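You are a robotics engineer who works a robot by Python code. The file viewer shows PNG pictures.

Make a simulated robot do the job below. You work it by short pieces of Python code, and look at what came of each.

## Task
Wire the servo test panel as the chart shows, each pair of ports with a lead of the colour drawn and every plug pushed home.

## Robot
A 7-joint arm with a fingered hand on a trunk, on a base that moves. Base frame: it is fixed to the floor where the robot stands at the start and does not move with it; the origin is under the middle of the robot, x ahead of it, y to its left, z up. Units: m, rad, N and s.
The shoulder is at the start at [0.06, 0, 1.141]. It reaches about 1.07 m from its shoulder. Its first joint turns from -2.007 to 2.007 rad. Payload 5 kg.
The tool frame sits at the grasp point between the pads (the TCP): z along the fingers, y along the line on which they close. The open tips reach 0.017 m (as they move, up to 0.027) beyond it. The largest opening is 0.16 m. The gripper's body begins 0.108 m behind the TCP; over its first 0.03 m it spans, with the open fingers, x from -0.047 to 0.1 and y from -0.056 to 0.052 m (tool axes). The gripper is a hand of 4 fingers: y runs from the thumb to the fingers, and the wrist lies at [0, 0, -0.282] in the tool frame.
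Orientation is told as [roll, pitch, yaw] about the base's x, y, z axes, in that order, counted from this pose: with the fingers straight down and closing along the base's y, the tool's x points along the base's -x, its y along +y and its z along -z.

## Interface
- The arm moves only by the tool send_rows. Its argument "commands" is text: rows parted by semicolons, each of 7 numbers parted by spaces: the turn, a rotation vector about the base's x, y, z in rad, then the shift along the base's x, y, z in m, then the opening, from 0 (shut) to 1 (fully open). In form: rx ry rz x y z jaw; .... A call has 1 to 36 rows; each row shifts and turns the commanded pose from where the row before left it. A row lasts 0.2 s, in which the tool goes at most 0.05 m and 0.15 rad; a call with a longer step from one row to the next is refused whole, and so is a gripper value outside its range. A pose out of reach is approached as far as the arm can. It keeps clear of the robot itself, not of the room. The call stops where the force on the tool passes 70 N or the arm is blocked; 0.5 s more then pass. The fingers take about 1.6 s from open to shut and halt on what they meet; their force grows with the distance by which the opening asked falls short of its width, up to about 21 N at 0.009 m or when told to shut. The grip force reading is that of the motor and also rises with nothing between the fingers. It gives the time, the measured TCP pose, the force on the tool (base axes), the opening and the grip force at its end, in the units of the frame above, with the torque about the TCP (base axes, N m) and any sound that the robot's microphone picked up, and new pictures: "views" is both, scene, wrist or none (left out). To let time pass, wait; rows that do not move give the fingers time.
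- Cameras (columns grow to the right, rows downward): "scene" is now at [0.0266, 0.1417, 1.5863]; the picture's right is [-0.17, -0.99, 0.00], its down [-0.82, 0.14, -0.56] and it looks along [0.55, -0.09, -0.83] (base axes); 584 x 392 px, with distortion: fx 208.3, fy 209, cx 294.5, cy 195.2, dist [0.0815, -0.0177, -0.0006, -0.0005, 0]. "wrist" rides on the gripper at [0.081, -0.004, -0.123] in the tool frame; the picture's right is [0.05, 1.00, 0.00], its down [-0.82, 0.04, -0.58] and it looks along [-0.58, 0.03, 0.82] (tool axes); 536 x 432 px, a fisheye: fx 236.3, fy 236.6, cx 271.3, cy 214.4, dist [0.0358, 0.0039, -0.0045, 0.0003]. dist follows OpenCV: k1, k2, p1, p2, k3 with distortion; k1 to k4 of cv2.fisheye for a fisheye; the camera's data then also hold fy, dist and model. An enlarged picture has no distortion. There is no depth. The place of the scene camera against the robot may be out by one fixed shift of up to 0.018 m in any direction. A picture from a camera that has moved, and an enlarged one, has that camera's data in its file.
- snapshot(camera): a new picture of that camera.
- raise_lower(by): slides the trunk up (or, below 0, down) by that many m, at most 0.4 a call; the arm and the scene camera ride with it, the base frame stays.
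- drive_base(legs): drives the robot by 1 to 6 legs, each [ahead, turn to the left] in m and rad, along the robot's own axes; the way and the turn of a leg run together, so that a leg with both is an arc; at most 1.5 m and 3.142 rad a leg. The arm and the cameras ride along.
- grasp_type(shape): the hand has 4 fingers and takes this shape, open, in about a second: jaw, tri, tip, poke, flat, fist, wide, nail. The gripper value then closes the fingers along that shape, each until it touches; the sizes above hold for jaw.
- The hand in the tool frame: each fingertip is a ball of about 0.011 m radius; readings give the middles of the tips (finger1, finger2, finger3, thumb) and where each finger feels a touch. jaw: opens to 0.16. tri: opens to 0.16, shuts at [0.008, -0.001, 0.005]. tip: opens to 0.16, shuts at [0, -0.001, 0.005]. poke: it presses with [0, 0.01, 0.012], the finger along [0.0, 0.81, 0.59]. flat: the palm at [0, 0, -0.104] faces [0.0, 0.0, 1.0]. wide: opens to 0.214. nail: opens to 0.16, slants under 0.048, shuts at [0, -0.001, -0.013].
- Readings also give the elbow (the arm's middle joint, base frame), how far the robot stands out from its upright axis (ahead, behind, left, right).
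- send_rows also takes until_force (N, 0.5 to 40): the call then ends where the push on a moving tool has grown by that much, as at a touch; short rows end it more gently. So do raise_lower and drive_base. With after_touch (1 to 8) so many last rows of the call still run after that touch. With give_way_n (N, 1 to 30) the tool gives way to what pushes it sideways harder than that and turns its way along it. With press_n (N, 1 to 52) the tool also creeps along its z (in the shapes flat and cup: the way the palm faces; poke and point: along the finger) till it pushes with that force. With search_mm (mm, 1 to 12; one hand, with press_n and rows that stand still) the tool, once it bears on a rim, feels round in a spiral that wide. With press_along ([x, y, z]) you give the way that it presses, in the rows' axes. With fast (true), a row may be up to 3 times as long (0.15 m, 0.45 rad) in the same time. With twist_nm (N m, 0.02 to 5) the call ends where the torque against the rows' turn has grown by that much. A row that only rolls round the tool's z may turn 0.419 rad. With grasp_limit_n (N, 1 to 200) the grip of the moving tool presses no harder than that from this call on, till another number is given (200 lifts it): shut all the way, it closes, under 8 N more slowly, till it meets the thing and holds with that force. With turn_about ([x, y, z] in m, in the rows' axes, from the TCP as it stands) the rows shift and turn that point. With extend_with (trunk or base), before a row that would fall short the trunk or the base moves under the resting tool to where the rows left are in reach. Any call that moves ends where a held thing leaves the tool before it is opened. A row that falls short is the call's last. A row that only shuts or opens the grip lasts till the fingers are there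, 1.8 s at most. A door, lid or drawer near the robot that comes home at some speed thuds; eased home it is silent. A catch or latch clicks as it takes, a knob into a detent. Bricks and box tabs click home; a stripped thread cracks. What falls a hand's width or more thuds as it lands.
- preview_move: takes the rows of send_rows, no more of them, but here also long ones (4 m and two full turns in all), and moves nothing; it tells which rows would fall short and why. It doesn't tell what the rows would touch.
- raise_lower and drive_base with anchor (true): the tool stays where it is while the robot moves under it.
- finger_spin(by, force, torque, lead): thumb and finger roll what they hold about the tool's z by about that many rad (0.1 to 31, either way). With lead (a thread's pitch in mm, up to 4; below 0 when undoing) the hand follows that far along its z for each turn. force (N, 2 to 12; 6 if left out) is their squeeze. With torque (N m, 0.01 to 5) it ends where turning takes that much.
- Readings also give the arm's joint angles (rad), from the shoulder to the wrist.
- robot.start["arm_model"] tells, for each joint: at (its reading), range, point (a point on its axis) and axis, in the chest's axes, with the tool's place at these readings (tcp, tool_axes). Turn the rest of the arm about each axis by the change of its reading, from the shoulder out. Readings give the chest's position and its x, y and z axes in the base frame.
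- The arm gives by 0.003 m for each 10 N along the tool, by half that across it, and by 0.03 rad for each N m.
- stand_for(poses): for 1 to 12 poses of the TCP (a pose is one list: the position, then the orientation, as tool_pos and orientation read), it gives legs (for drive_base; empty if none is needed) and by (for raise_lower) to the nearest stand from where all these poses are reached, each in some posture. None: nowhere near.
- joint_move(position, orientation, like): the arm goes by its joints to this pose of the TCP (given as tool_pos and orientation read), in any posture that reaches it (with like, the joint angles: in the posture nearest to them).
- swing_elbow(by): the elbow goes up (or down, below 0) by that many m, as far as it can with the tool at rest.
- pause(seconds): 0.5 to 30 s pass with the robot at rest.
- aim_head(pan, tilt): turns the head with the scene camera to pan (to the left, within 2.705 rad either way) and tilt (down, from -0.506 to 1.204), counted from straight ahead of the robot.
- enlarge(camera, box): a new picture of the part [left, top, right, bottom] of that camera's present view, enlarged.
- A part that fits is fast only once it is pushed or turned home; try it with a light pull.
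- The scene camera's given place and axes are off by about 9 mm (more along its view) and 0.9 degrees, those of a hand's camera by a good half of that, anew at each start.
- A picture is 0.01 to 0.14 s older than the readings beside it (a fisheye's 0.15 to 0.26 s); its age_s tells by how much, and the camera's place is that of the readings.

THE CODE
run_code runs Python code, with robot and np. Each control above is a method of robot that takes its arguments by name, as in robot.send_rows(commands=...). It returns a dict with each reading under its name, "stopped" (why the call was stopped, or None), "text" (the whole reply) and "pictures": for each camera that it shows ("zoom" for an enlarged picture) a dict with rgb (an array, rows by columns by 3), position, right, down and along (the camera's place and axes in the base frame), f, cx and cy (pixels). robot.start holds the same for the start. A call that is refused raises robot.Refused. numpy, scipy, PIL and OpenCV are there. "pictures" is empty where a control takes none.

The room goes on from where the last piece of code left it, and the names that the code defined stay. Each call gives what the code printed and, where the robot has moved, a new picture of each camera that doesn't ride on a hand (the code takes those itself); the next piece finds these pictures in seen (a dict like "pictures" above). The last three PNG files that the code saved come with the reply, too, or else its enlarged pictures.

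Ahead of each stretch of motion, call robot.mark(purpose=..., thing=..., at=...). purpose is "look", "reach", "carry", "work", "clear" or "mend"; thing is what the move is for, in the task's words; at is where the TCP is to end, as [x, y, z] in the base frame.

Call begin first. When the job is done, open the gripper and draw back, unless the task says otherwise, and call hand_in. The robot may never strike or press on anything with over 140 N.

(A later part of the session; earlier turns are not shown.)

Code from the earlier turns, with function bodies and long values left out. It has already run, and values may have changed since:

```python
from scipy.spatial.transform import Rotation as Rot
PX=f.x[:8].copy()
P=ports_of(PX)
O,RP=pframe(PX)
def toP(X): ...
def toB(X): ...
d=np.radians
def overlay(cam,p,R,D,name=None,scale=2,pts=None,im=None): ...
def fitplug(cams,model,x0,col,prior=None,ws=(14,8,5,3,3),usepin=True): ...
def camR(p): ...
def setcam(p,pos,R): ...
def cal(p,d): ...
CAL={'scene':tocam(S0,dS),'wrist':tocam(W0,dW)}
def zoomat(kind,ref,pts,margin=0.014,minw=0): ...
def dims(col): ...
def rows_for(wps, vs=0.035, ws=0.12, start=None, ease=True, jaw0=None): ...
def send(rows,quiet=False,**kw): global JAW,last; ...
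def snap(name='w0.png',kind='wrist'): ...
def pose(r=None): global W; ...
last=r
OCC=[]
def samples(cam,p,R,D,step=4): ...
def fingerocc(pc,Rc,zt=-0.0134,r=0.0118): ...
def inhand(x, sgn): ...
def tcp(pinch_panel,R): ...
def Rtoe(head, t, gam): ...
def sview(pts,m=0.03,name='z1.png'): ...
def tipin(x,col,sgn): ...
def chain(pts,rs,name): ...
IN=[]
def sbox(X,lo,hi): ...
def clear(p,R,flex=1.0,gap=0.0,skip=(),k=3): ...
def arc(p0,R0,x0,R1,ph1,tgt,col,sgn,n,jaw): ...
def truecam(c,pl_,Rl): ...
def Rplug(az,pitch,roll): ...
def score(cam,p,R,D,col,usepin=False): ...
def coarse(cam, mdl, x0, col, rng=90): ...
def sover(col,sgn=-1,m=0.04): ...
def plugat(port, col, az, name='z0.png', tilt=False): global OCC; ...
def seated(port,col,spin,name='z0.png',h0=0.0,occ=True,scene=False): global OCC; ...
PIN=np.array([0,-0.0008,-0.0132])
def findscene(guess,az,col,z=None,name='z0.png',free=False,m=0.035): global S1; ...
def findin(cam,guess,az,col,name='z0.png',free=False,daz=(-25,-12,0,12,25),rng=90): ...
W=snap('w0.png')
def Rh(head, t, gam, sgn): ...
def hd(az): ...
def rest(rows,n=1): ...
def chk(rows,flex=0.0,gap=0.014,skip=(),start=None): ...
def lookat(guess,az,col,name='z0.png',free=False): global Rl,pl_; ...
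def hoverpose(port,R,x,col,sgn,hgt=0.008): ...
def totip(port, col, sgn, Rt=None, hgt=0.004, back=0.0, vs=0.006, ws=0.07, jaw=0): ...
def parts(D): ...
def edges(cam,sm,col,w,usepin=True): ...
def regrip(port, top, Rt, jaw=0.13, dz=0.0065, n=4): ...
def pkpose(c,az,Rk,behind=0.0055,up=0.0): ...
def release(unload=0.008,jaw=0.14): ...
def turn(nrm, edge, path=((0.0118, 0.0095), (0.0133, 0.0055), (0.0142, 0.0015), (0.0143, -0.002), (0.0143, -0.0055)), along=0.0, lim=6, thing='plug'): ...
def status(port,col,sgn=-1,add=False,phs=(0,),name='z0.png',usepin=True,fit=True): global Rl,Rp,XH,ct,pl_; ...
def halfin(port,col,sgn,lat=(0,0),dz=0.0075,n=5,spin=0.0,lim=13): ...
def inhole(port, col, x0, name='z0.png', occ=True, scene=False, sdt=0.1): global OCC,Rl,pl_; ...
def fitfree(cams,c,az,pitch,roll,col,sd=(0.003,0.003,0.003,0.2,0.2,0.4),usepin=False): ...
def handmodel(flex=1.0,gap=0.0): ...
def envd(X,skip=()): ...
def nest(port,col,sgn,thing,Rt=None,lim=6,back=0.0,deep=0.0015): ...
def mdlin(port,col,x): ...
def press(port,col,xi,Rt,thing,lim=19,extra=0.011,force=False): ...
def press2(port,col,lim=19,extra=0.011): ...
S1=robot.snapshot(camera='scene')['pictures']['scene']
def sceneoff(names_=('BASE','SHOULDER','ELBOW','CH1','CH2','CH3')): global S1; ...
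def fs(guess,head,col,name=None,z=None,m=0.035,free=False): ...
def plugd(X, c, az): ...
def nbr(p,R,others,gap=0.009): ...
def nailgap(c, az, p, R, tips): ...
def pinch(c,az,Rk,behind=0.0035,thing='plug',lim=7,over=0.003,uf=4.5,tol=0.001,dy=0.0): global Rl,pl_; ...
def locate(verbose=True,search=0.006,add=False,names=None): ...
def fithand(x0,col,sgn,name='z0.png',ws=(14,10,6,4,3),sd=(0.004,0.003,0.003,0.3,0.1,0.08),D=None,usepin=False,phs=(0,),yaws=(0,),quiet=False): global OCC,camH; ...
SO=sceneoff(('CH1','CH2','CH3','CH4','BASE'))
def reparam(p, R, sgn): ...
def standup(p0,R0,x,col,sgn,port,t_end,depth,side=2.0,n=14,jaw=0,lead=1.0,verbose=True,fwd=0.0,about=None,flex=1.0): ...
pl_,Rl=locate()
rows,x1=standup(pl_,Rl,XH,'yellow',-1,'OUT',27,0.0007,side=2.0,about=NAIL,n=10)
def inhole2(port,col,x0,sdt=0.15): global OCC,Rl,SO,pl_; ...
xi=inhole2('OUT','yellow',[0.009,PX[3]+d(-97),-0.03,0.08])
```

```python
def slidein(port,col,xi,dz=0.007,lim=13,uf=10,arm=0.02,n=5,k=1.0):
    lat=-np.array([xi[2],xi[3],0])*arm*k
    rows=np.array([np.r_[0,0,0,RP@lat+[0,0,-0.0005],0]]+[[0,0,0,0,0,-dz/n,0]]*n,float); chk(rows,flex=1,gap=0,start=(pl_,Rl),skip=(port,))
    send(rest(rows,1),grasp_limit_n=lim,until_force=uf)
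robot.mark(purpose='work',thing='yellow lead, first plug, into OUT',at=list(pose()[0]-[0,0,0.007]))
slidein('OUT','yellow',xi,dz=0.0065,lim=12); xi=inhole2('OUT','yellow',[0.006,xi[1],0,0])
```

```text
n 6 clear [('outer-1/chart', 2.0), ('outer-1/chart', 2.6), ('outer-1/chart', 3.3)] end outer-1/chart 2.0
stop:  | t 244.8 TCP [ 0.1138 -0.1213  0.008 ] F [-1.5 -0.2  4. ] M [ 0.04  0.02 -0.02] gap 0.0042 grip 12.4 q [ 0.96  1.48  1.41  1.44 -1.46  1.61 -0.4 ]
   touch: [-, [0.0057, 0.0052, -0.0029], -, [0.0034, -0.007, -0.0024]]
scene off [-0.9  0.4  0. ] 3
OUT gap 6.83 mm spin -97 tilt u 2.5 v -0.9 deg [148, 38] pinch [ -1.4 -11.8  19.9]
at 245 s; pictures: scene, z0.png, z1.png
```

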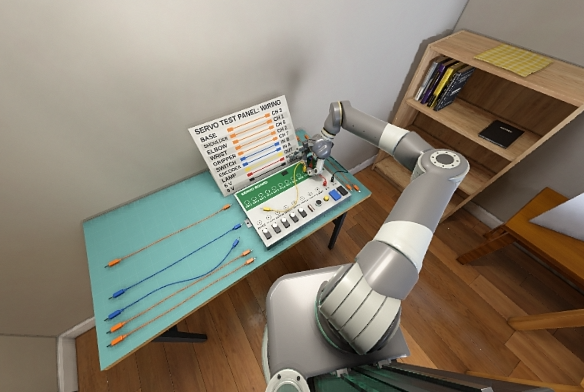

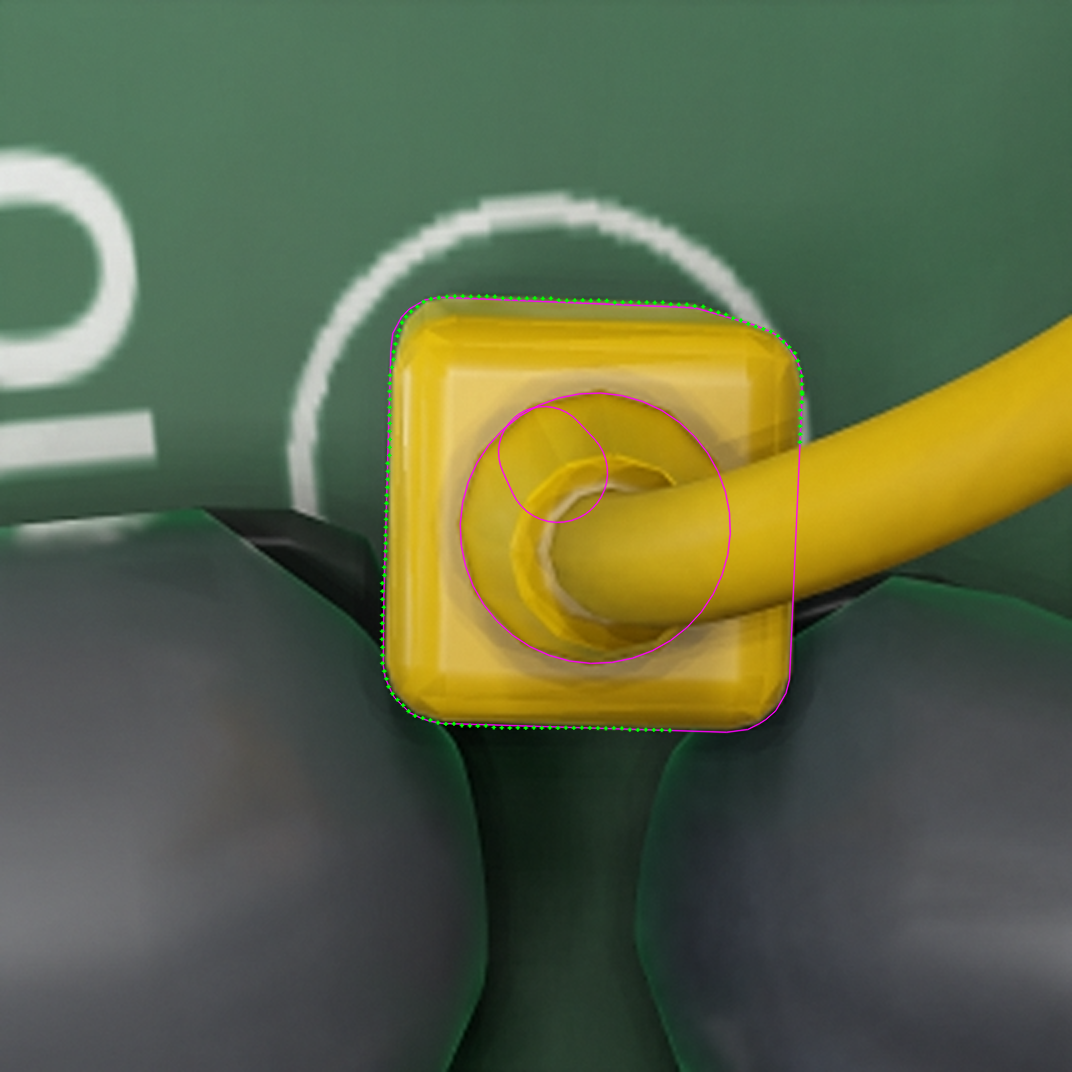

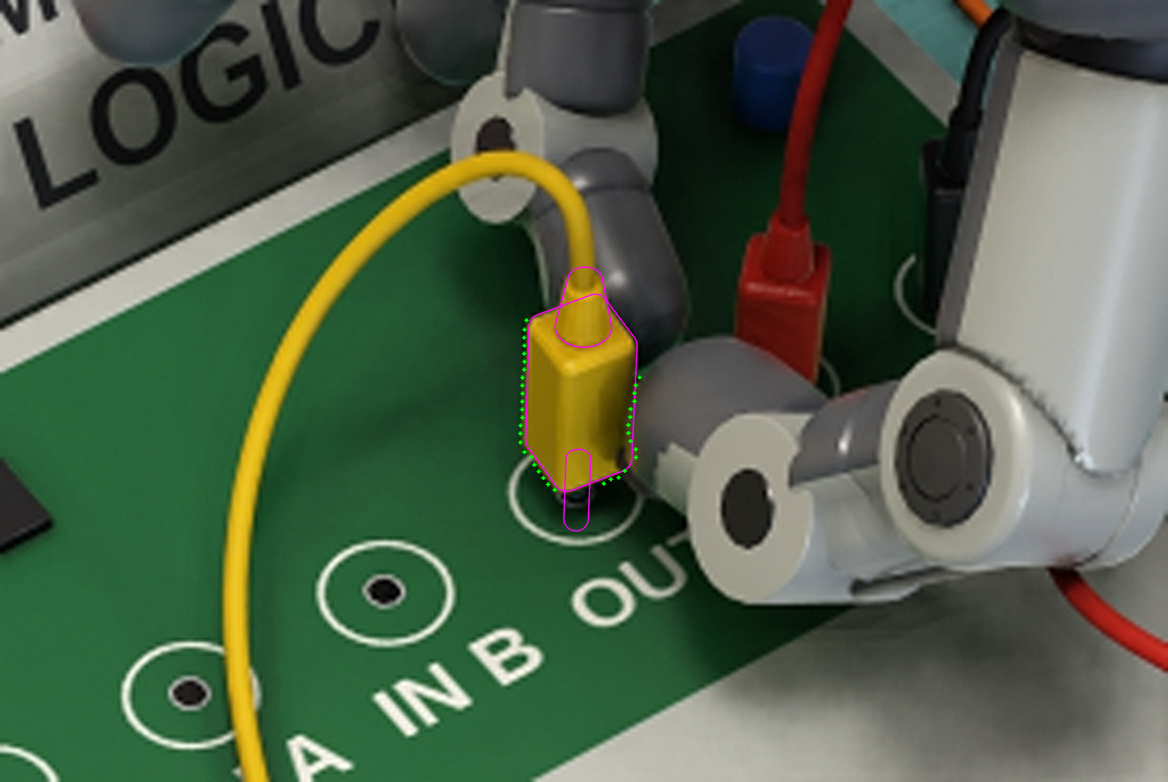

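```python
for fl in (1,0.75,0.5,0.25,0): print(fl,clear(pl_,Rl,fl,0.008,skip=('OUT',),k=3))
Rt=Rh(-45,0,2.5,-1)
for Rt in (Rh(-45,0,2.5,-1),Rh(-135,0,2.5,-1),Rh(-135,0,6,-1)):
    rows=regrip('OUT',0.026+xi[0],Rt); p,R=pl_.copy(),Rl.copy(); print('---')
    for r in rows:
        R=Rot.from_rotvec(r[:3]).as_matrix()@R; p=p+r[3:6]; print([[(a,float(b)) for a,b in clear(p,R,fl,0.011,skip=('OUT',),k=1)] for fl in (1,0.5,0)])
print(last['fingertips'])
```

```text
1 [('outer-1/chart', np.float64(2.0)), ('finger/parts', np.float64(2.8)), ('outer-1/panel', np.float64(3.9))]
0.75 [('outer-1/chart', np.float64(-1.4)), ('finger/parts', np.float64(2.8)), ('nail/panel', np.float64(5.1))]
0.5 [('outer-1/chart', np.float64(-0.9)), ('finger/parts', np.float64(2.8)), ('outer+1/chart', np.float64(2.8))]
0.25 [('outer-1/chart', np.float64(-3.6)), ('outer+1/chart', np.float64(-0.6)), ('finger/parts', np.float64(2.8))]
0 [('outer-1/chart', np.float64(-7.2)), ('outer+1/chart', np.float64(-1.7)), ('finger/parts', np.float64(2.8))]
---
[[('outer-1/chart', 3.5)], [('outer-1/chart', -1.6)], [('outer-1/chart', -5.8)]]
[[('outer-1/chart', 3.4)], [('outer-1/chart', -0.8)], [('outer-1/chart', -5.6)]]
[[('outer-1/chart', 4.1)], [('outer-1/chart', -1.3)], [('outer-1/chart', -4.4)]]
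[[('outer-1/chart', 5.7)], [('outer-1/chart', -0.9)], [('outer-1/chart', -2.1)]]
[[('outer-1/chart', 8.1)], [('outer-1/chart', 2.0)], [('outer-1/chart', 0.1)]]
[[('outer-1/chart', 11.3)], [('outer-1/chart', 5.8)], [('outer-1/chart', 0.3)]]
[[('thumb/MOTOR', 14.4)], [('outer-1/chart', 10.1)], [('outer-1/chart', 5.4)]]
[[('nail/MOTOR', 12.4)], [('nail/MOTOR', 12.4)], [('outer-1/chart', 10.3)]]
[[('nail/MOTOR', 10.4)], [('nail/MOTOR', 10.4)], [('nail/MOTOR', 10.4)]]
---
[[('outer-1/chart', 3.5)], [('outer-1/chart', -1.6)], [('outer-1/chart', -5.8)]]
[[('outer-1/panel', 2.3)], [('outer+1/chart', 4.0)], [('outer+1/chart', -1.6)]]
[[('outer-1/panel', -1.2)], [('outer+1/chart', 3.8)], [('outer+1/chart', -2.0)]]
[[('outer-1/panel', 1.1)], [('outer+1/chart', 5.6)], [('outer+1/chart', 0.5)]]
[[('outer-1/parts', 6.4)], [('outer+1/chart', 9.4)], [('outer+1/chart', 5.0)]]
[[('outer-1/parts', 7.0)], [('nail/MOTOR', 11.9)], [('outer+1/chart', 9.9)]]
[[('nail/MOTOR', 10.9)], [('nail/MOTOR', 10.9)], [('nail/MOTOR', 10.9)]]
---
[[('outer-1/chart', 3.5)], [('outer-1/chart', -1.6)], [('outer-1/chart', -5.8)]]
[[('outer-1/panel', 2.9)], [('outer+1/chart', 4.6)], [('outer+1/chart', -1.6)]]
[[('outer-1/panel', 0.3)], [('outer+1/chart', 5.0)], [('outer+1/chart', -0.5)]]
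[[('outer-1/panel', 4.2)], [('outer+1/chart', 7.4)], [('outer+1/chart', 2.8)]]
[[('outer-1/parts', 9.0)], [('outer+1/chart', 11.9)], [('outer+1/chart', 8.1)]]
[[('outer-1/parts', 11.3)], [('nail/MOTOR', 12.2)], [('nail/MOTOR', 12.2)]]
[[('nail/MOTOR', 11.4)], [('nail/MOTOR', 11.4)], [('nail/MOTOR', 11.4)]]
[[0.0296, 0.0953, 0.0042], [0.0006, 0.0135, -0.0121], [-0.03, 0.0947, 0.0041], [0.0006, -0.0147, -0.0139]]
at 245 s; pictures: none, as the robot has not moved
```

```python
def path_rows(ps,Rs,js):
    Q=Rot.from_matrix(np.array(Rs)); return np.c_[(Q[1:]*Q[:-1].inv()).as_rotvec(),np.diff(ps,axis=0),js]
def roll(R,g):
    ax=np.cross(R[:,1],[0,0,1.]); ax/=np.linalg.norm(ax); return Rot.from_rotvec(ax*d(g)).as_matrix()
def show(rows,skip,gap=0.011,fls=(1,0.5,0)):
    p,R=pl_.copy(),Rl.copy()
    for r in rows:
        R=Rot.from_rotvec(r[:3]).as_matrix()@R; p=p+r[3:6]; print([[(a,float(b)) for a,b in clear(p,R,fl,gap if r[6]>0 else 0,skip=skip,k=1)][0] for fl in fls])
port='OUT'; Q1=roll(Rl,4.5); p1=P[port]+Q1@(pl_-P[port])+[0,0,0.0012]; R1_=Q1@Rl
pp1=p1+R1_@PIN; R2_=roll(R1_,5)@R1_; pp2=pp1+[0,0,0.003]
t=P[port]+[0,0,0.026+xi[0]+0.0065]; Rt=Rh(-48,0,2.5,-1)
R3_=Rh(-72,14,11,-1); pp3=pp2+(t-pp2)*[0.5,0.5,0.8]
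r2=rows_for([(pp3-R3_@PIN,R3_,0.13),(t-Rt@PIN,Rt,0.13)],vs=0.01,ws=0.14,start=(pp2-R2_@PIN,R2_),ease=False,jaw0=0.13)
rows=np.r_[path_rows([pl_,p1,pp2-R2_@PIN],[Rl,R1_,R2_],[0,0.13]),r2]; show(rows,('OUT',))
```

```text
[('nail/panel', 5.4), ('outer-1/chart', 0.5), ('outer-1/chart', -1.2)]
[('nail/panel', 6.0), ('nail/panel', 6.0), ('outer-1/chart', 2.8)]
[('nail/panel', 10.5), ('outer-1/chart', 6.5), ('outer-1/chart', 2.2)]
[('outer-1/chart', 11.4), ('outer-1/chart', 7.0), ('outer-1/chart', 2.6)]
[('outer-1/chart', 12.4), ('outer-1/chart', 8.0), ('outer-1/chart', 3.7)]
[('outer-1/chart', 13.2), ('outer-1/chart', 9.0), ('outer-1/chart', 4.7)]
[('thumb/MOTOR', 12.7), ('outer-1/chart', 10.3), ('outer-1/chart', 6.2)]
[('thumb/MOTOR', 12.0), ('thumb/MOTOR', 12.0), ('outer-1/chart', 8.5)]
[('nail/MOTOR', 10.9), ('nail/MOTOR', 10.9), ('nail/MOTOR', 10.9)]
at 245 s; pictures: none, as the robot has not moved
```

```python
robot.mark(purpose='work',thing='yellow lead, first plug, home in OUT',at=list(t-Rt@PIN))
send(rest(rows,2),grasp_limit_n=200); x=inhole2('OUT','yellow',[xi[0],xi[1],0,0]); q=snap('z2.png')
```

```text
stop:  | t 247.1 TCP [ 0.1143 -0.1142  0.0248] F [ 0.3 -0.5  1.7] M [0.   0.   0.01] gap 0.021 grip 0.1 q [ 0.87  1.26  1.35  1.67 -1.71  1.53 -0.88]
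   mean force: [0.19, 0.3, 0.06]
scene off [-0.9  0.3  0. ] 3
OUT gap 7.49 mm spin -91 tilt u -2.8 v 6.0 deg [122, 38] pinch [-0.8  0.2 38.5]
at 247 s; pictures: scene, z0.png, z1.png, z2.png
```

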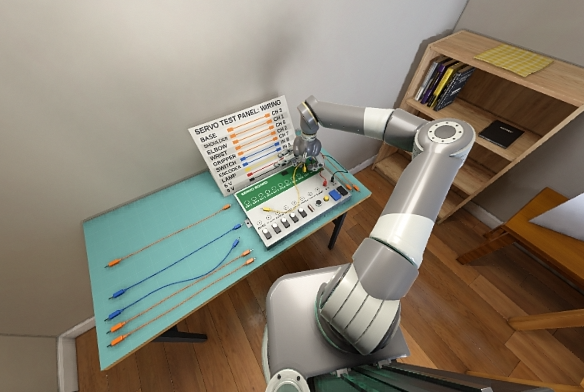

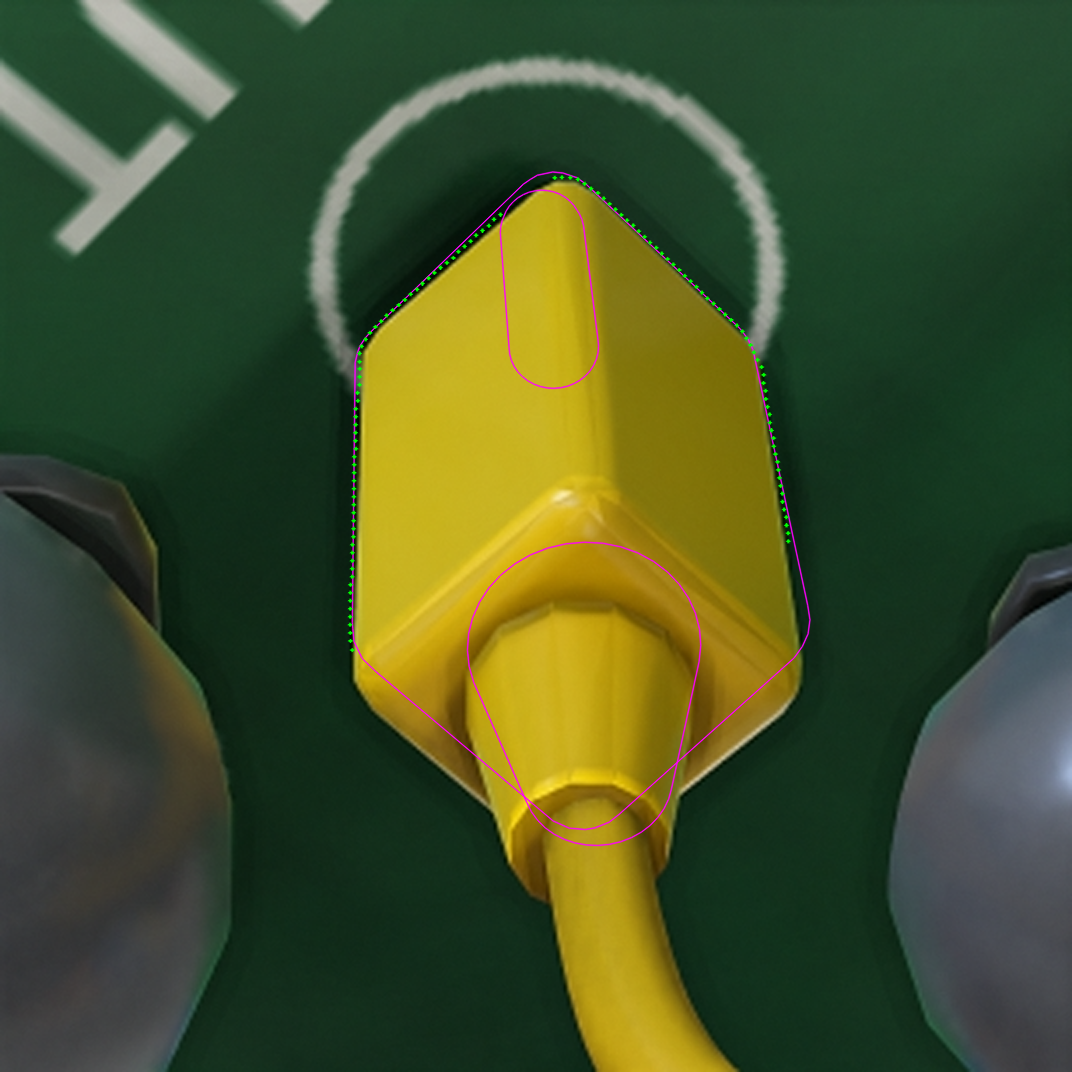

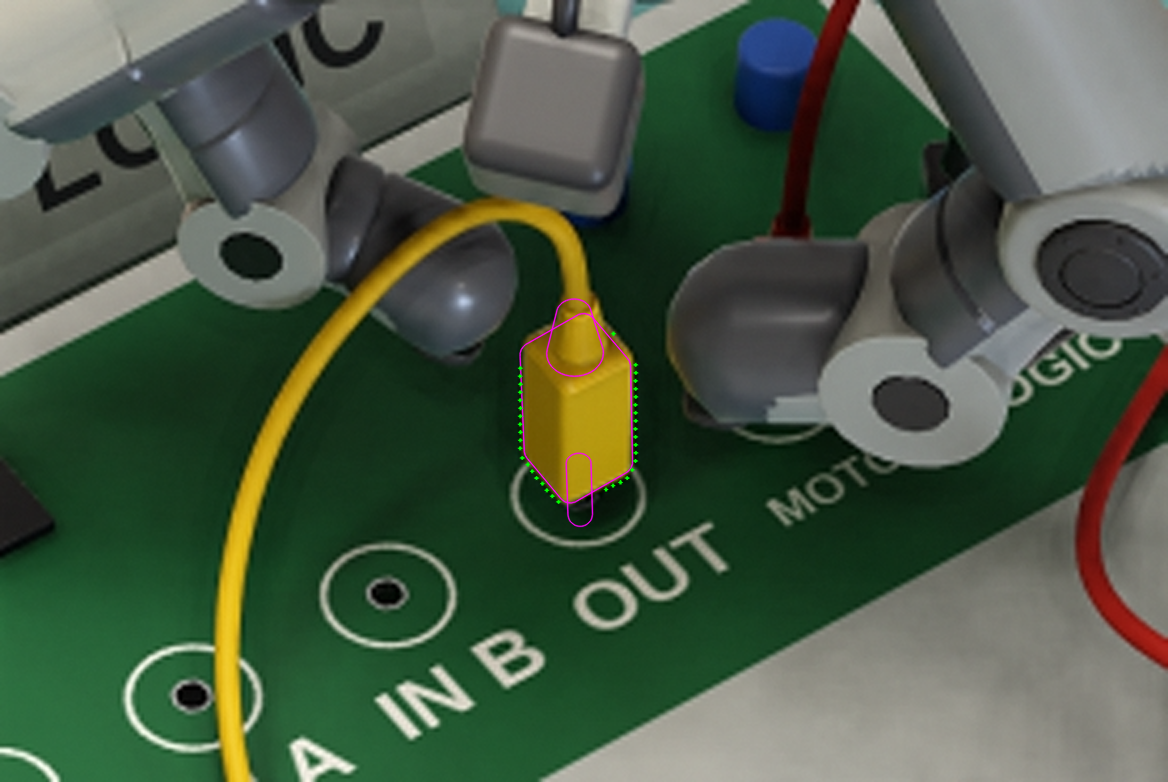

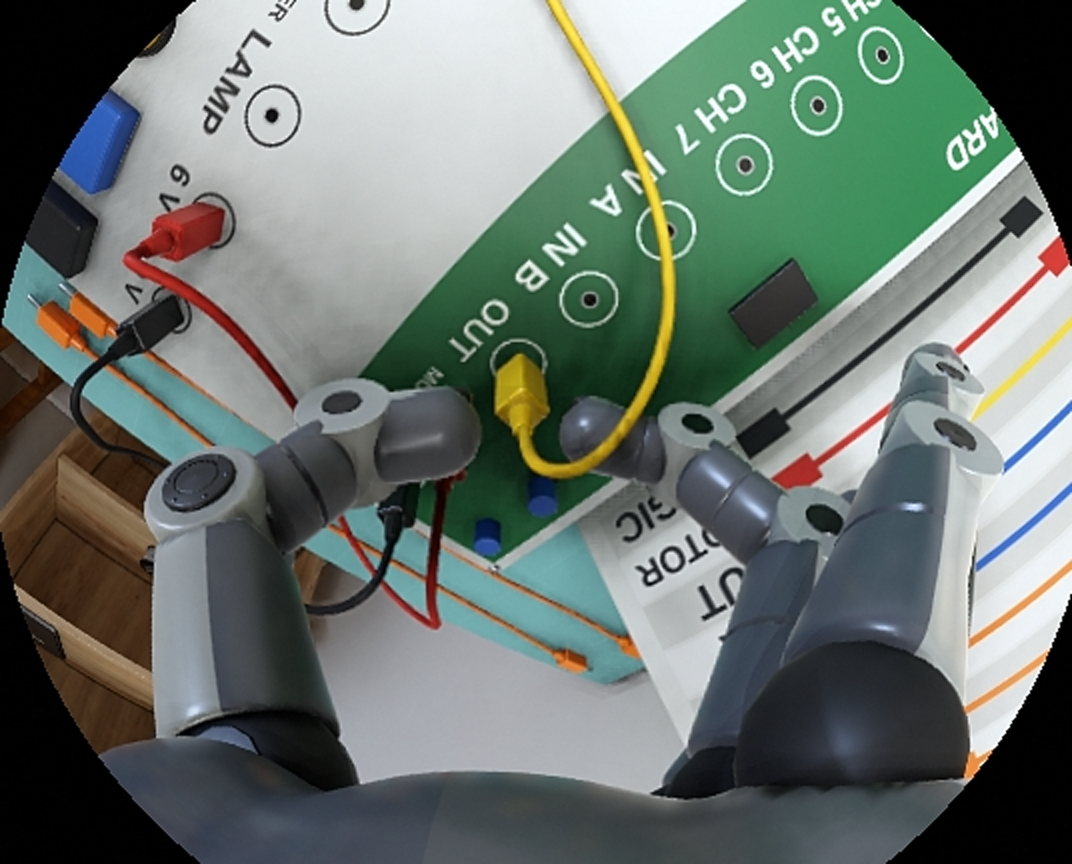

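```python
x=press2('OUT','yellow'); q=snap('z2.png')
```

```text
stop: stopped in row 11: the force on the tool changed by as much as was ask | t 250.4 TCP [ 0.1162 -0.1142  0.0192] F [-0.  -0.5  4.3] M [-0.    0.03 -0.02] gap 0.0091 grip 21.0 q [ 0.87  1.27  1.34  1.67 -1.71  1.53 -0.88]
   touch: [-, [0.0032, 0.007, -0.0033], -, [0.0022, -0.0088, -0.0037]] | heard: snap
OUT gap 0.24 mm spin 136 tilt u -2.4 v -1.9 deg n 38 score 18 pinch [ 0.5 -1.2 31.6]
['6V', 'MOTOR', '9V', 'LOGIC', 'OUT']
at 250 s; pictures: scene, z0.png, z2.png
```

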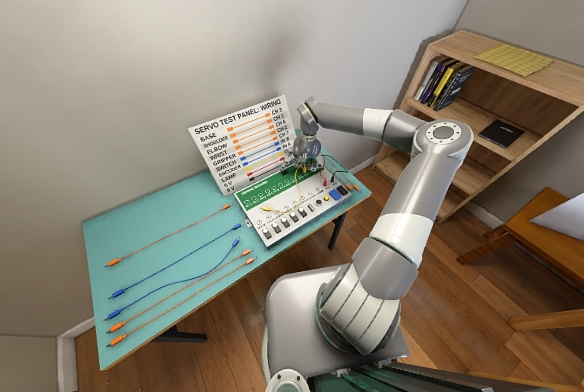

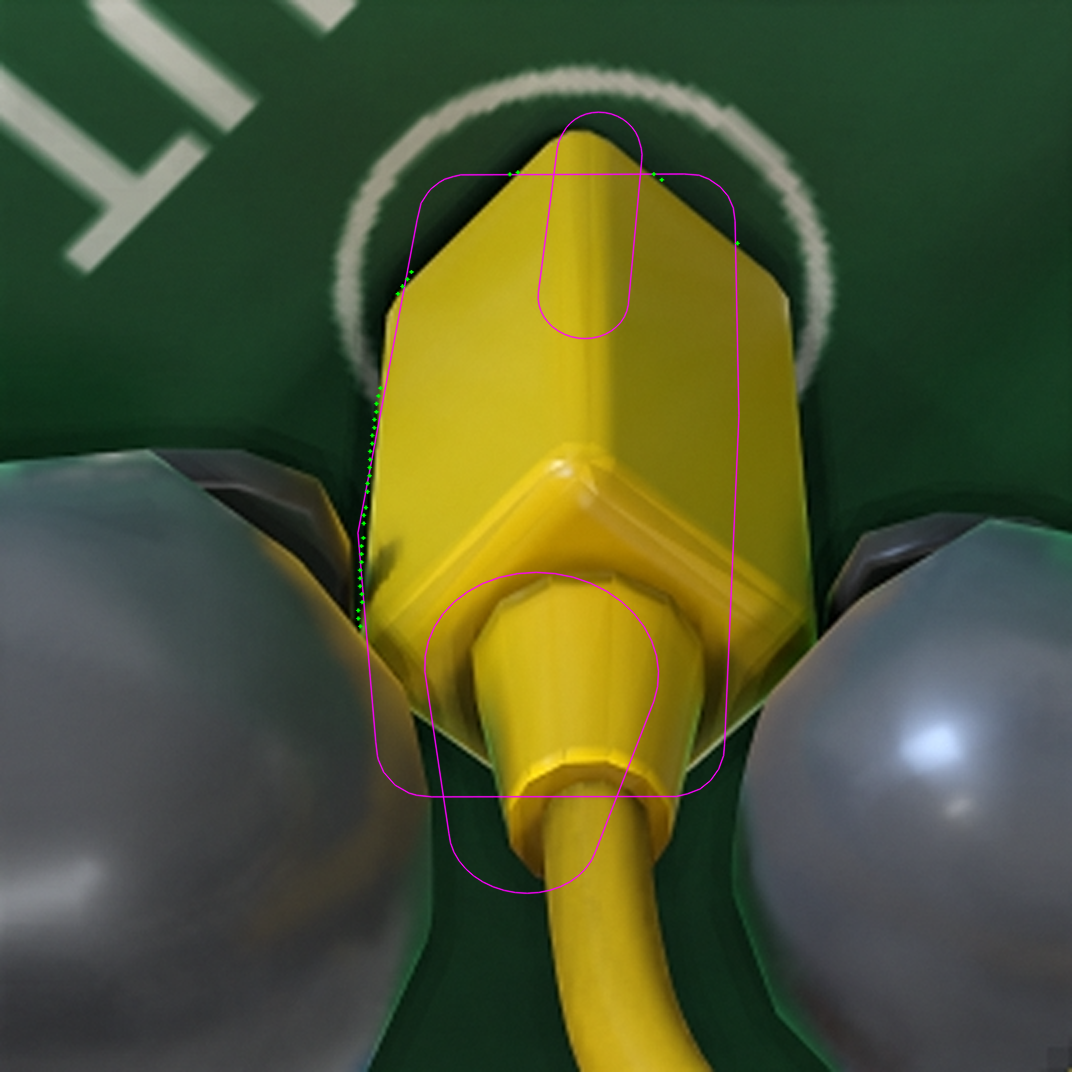

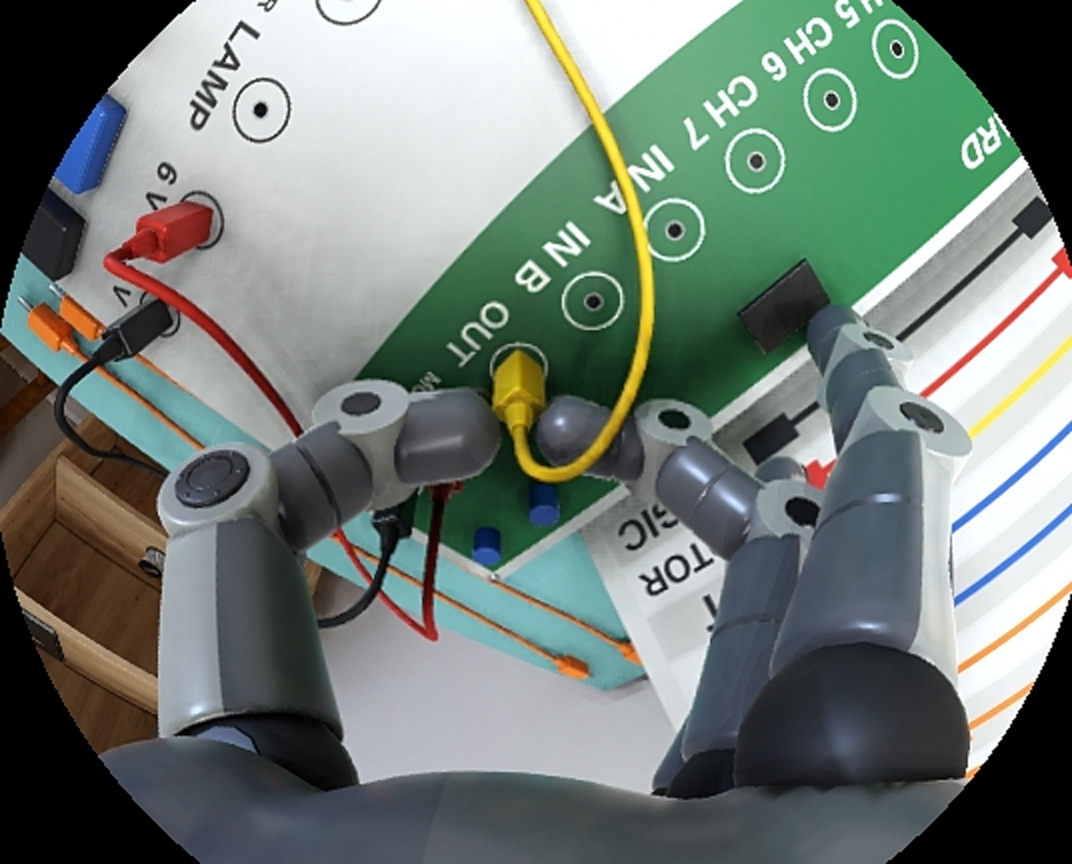

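```python
x=inhole('OUT','yellow',[0,PX[3]+d(-95),0,0],sdt=0.01)
SO=sceneoff(); c,az=fs(toB([0.035,0.135,0.006]),65,'yellow','z1.png',z=0.006)
sview([toB([0.05,0.0,0.0])],0.22,'z2.png')
```

```text
OUT gap -0.35 mm spin -87 tilt u -0.1 v 0.3 deg n 129 score 83 pinch [ 0.5 -1.2 31.6]
scene off [-0.7  0.2  0. ] 6
yellow at [ 34.6 133.7   6. ] heading 44.2 pitch 0.0 roll 0.0 n 66 score 62
at 250 s; pictures: z0.png, z1.png, z2.png
```

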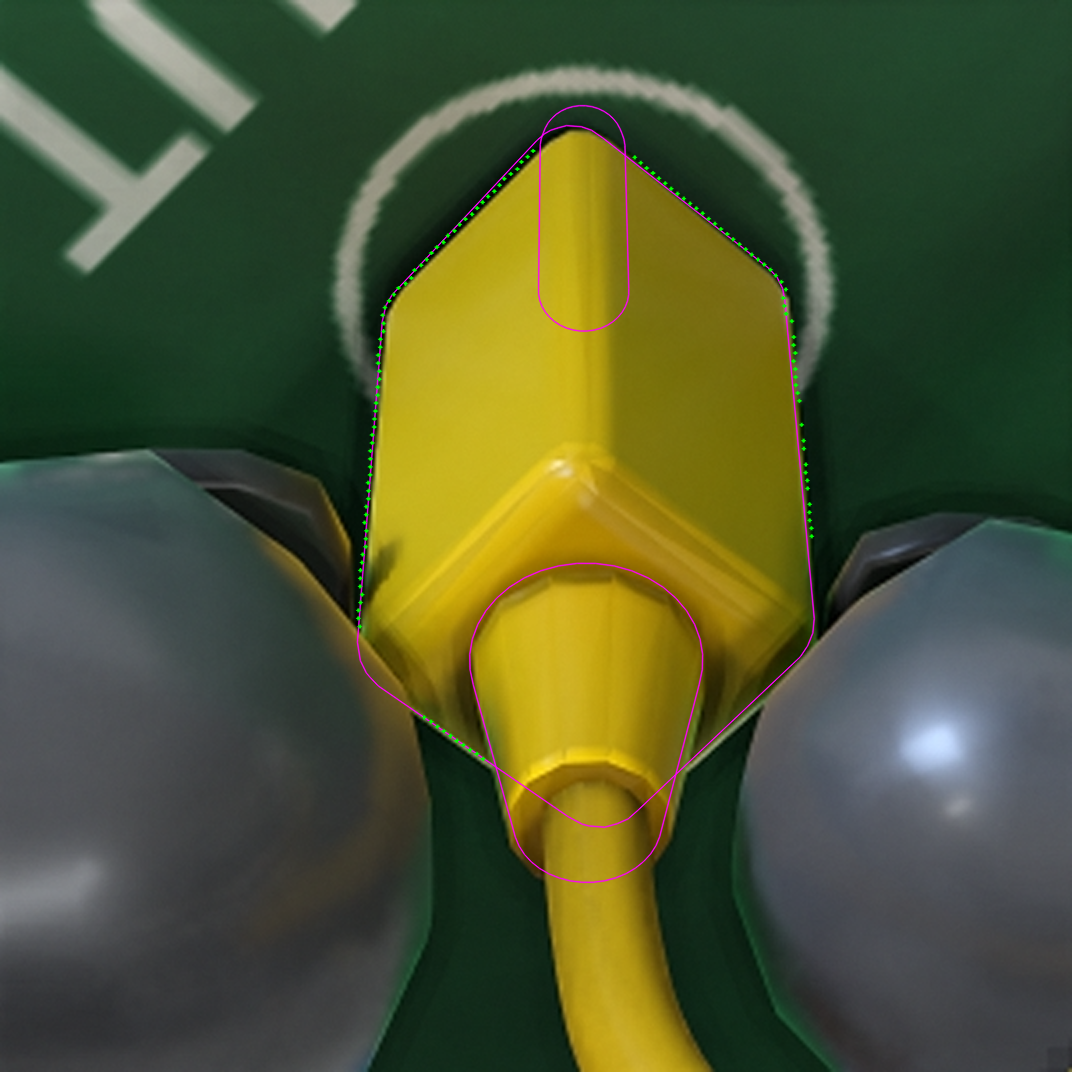

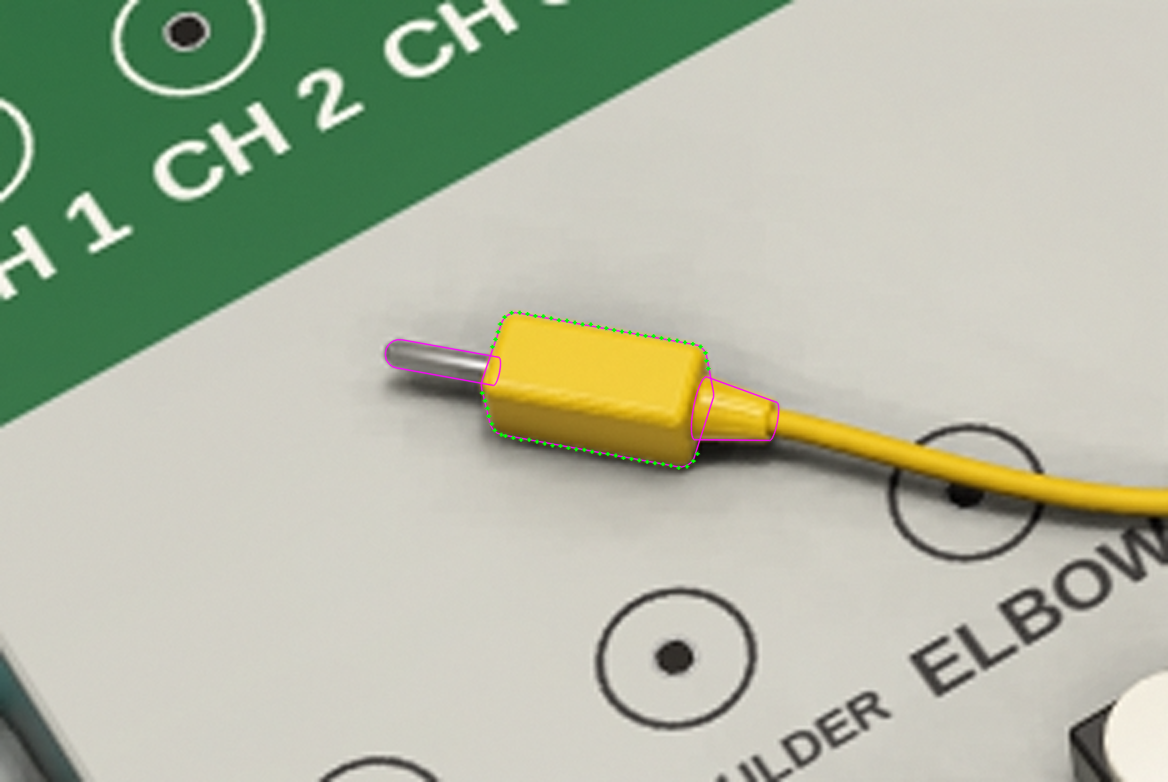

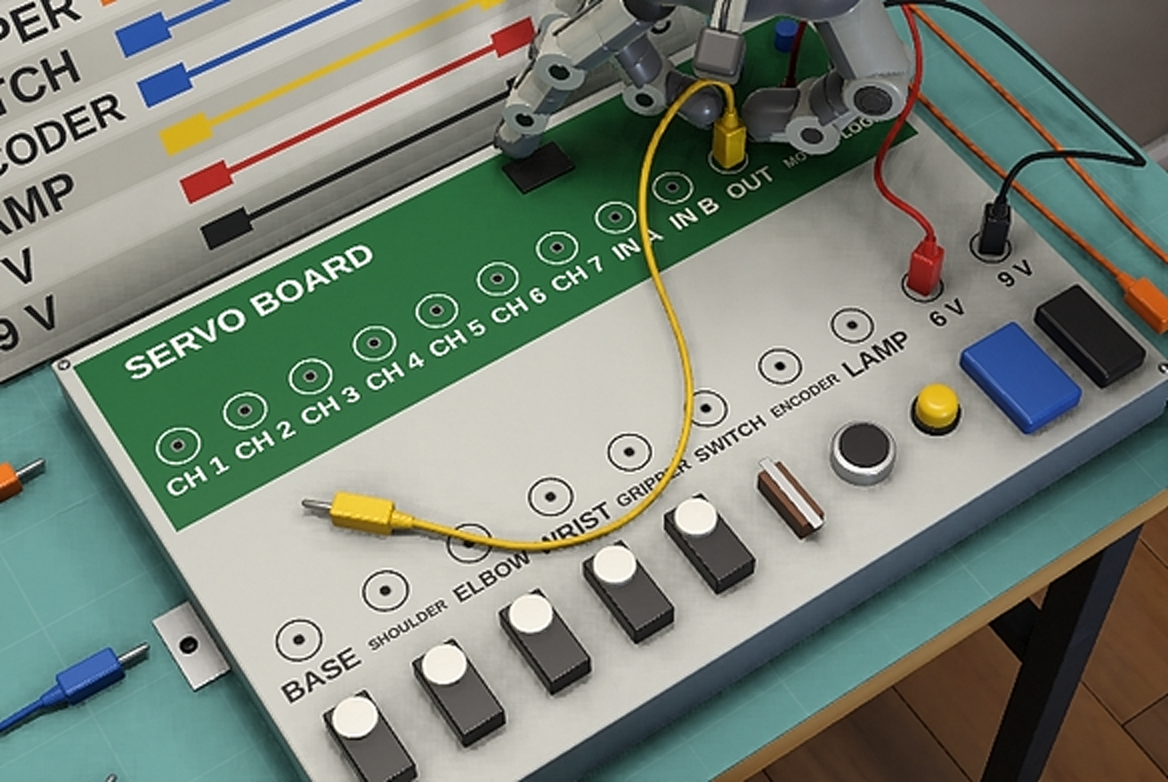

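```python
Rk=Rh(44.2,0,3.5,1); pk=pkpose(c,az,Rk,0.0033,0.016); pc,Rc=pose()
r0=np.array([[0,0,0,0,0,0.002,0.2],[0,0,0,0,0,0.004,0.42],[0,0,0,0,0,0.004,0.42],[0,0,0,0,0,0.008,0.42]],float); p0=pc+r0[:,3:6].sum(0)
Ra=Rh(120,0,3,1); Rb=Rh(70,0,3.5,1)
r1=rows_for([(tcp([0.108,-0.10,0.105],Ra),Ra,0.35),(tcp([0.06,0.06,0.10],Rb),Rb,0.14),(pk+[0,0,0.02],Rk,0.14),(pk,Rk,0.14)],start=(p0,Rc),jaw0=0.42)
rows=rest(np.r_[r0,r1],2); chk(rows,flex=0,gap=0.03,skip=('OUT',))
robot.mark(purpose='clear',thing='yellow lead, first plug',at=list(p0))
send(rows[:4],quiet=True)
robot.mark(purpose='reach',thing='yellow lead, second plug',at=list(pk))
send(rows[4:]); c,az,_,_=lookat(c,az,'yellow'); q=snap('z1.png')
```

```text
n 22 clear [('outer-1/chart', 7.3), ('outer-1/chart', 9.2), ('outer-1/chart', 11.2)] end nail/panel 13.6
stop:  | t 255.8 TCP [0.0329 0.1292 0.0124] F [-0.   0.3 -1. ] M [ 0.01 -0.01  0.  ] gap 0.023 grip 0.1 q [ 0.68  1.27  1.46  2.18 -1.92  1.58  1.38]
   mean force: [0.22, 0.02, 0.18]
rings 13 shift [ 1.3  0.7 -1.5] rot [-0.8 -1.  -1.6] rms 0.34
yellow at [ 34.7 133.7   6. ] heading 44.2 pitch -0.0 roll 0.0 n 161 score 147
at 256 s; pictures: scene, z0.png, z1.png
```

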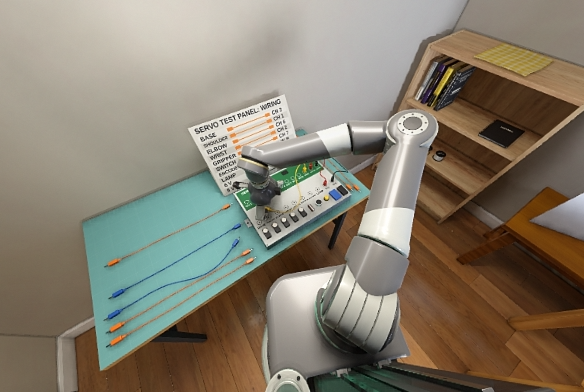

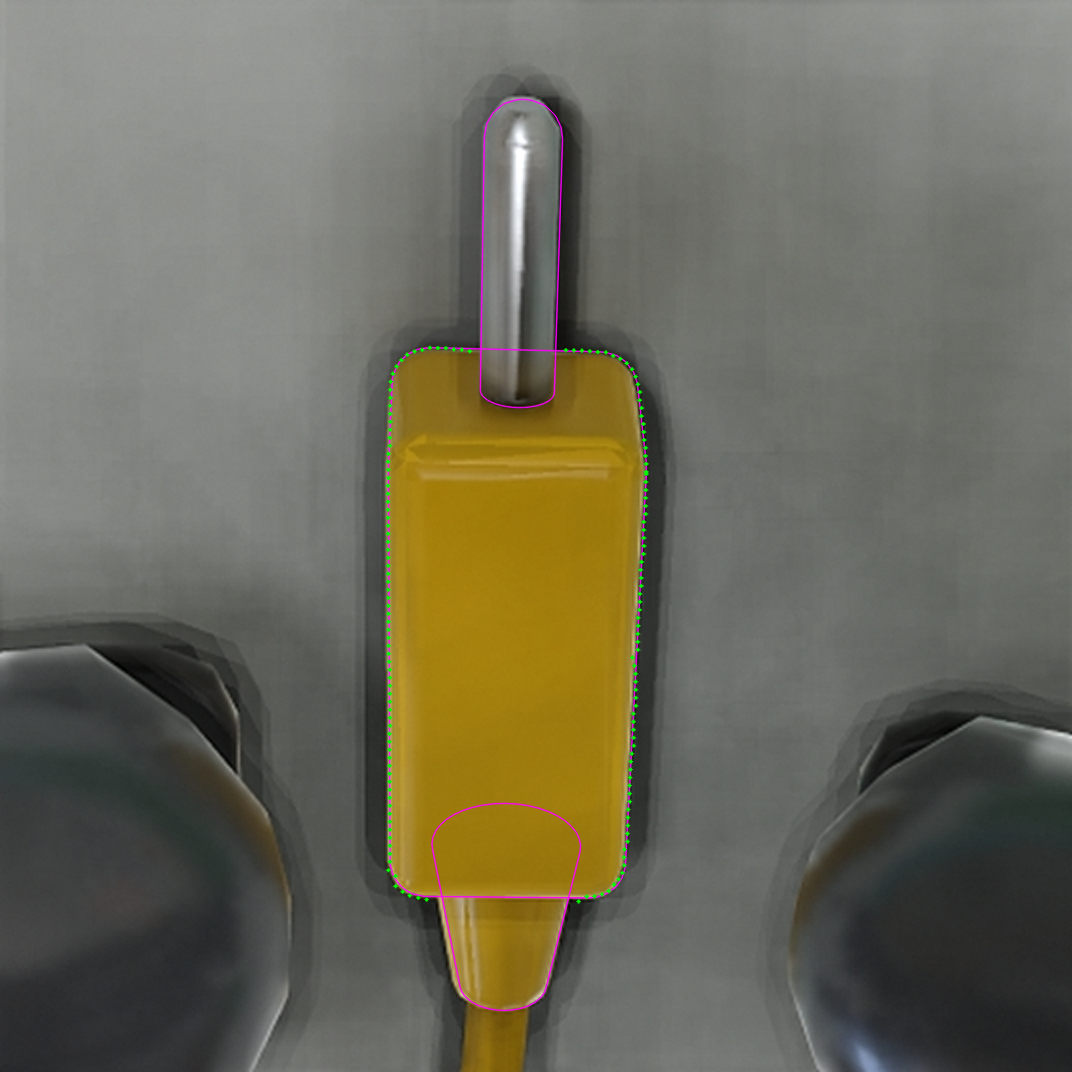

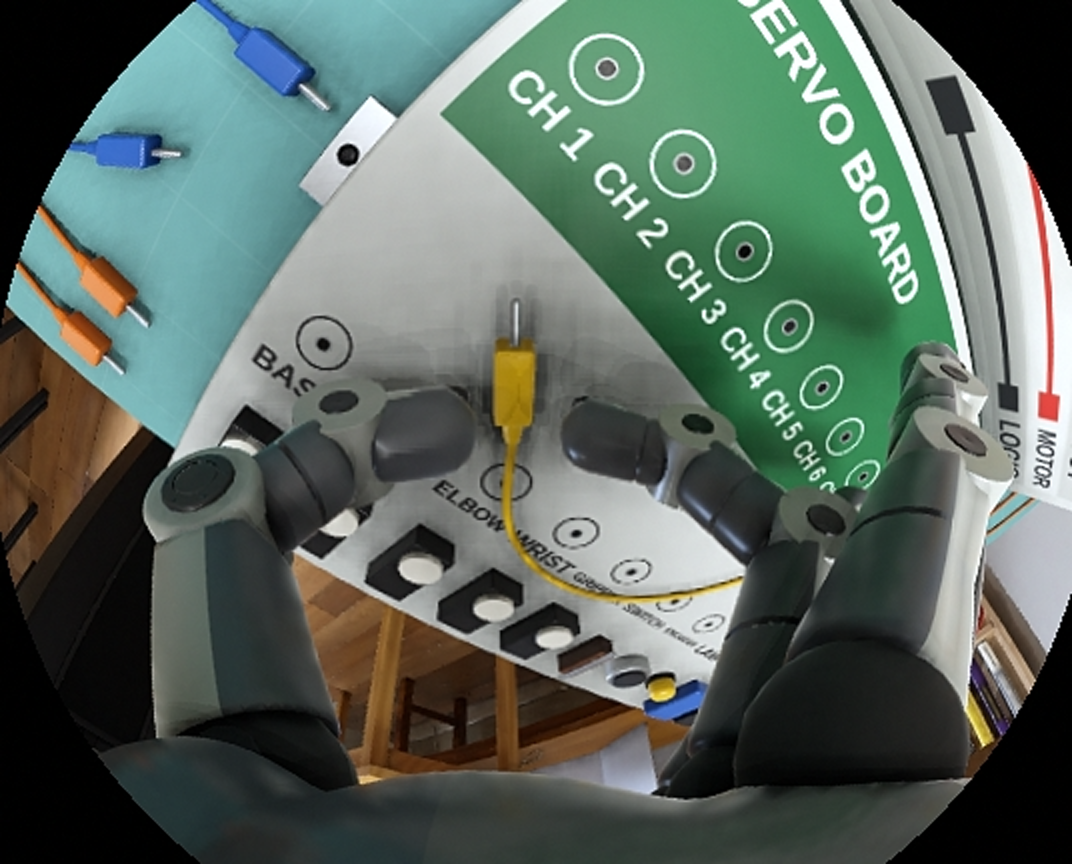

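```python
print(nailgap(c,az,pkpose(c,az,Rk,0.0033),Rk,last['fingertips']))
ok=pinch(c,az,Rk,0.0033,'yellow lead, second plug')
if ok:
    XH=fithand([0.0033,0,0.0058,0,0,0],'yellow',1,usepin=True); pl_,Rl=locate(); print(toP(pl_+Rl@PIN), last['fingertips'])
```

```text
[7.3 7.9]
stop: stopped in row 7: the force on the tool changed by as much as was aske | t 257.9 TCP [ 0.0316  0.1288 -0.0018] F [-0.8 -0.3  1.6] M [0.03 0.02 0.01] gap 0.023 grip 0.1 q [ 0.68  1.29  1.43  2.18 -1.93  1.56  1.39]
   touch: [-, -, -, [-0.0004, -0.024, -0.0018]]
above the aim by -1.6 mm
stop:  | t 259.8 TCP [ 0.0332  0.1284 -0.002 ] F [ 1.1 -1.6  4.6] M [-0.42 -0.42  0.02] gap 0.0073 grip 7.1 q [ 0.67  1.28  1.42  2.19 -1.94  1.56  1.4 ]
   touch: [[0.0302, 0.1069, 0.0067], [-0.0004, 0.0053, -0.0122], [-0.0306, 0.1069, 0.0071], [0.0, -0.0069, -0.0132]]
in hand: behind 4.9 side 0.3 off 4.3 mm; pivot -0.3 yaw -0.3 roll 2.2 deg; n=165 score=149
rings 10 shift [ 0.9 -0.2 -0.7] rot [ 1.1  4.2 -0.9] rms 0.44
[0.03260235 0.12950578 0.01139912] [[0.0303, 0.1069, -0.0015], [-0.0008, 0.013, -0.0122], [-0.0297, 0.1078, -0.0005], [-0.0004, -0.0176, -0.0141]]
at 260 s; pictures: scene, z0.png
```

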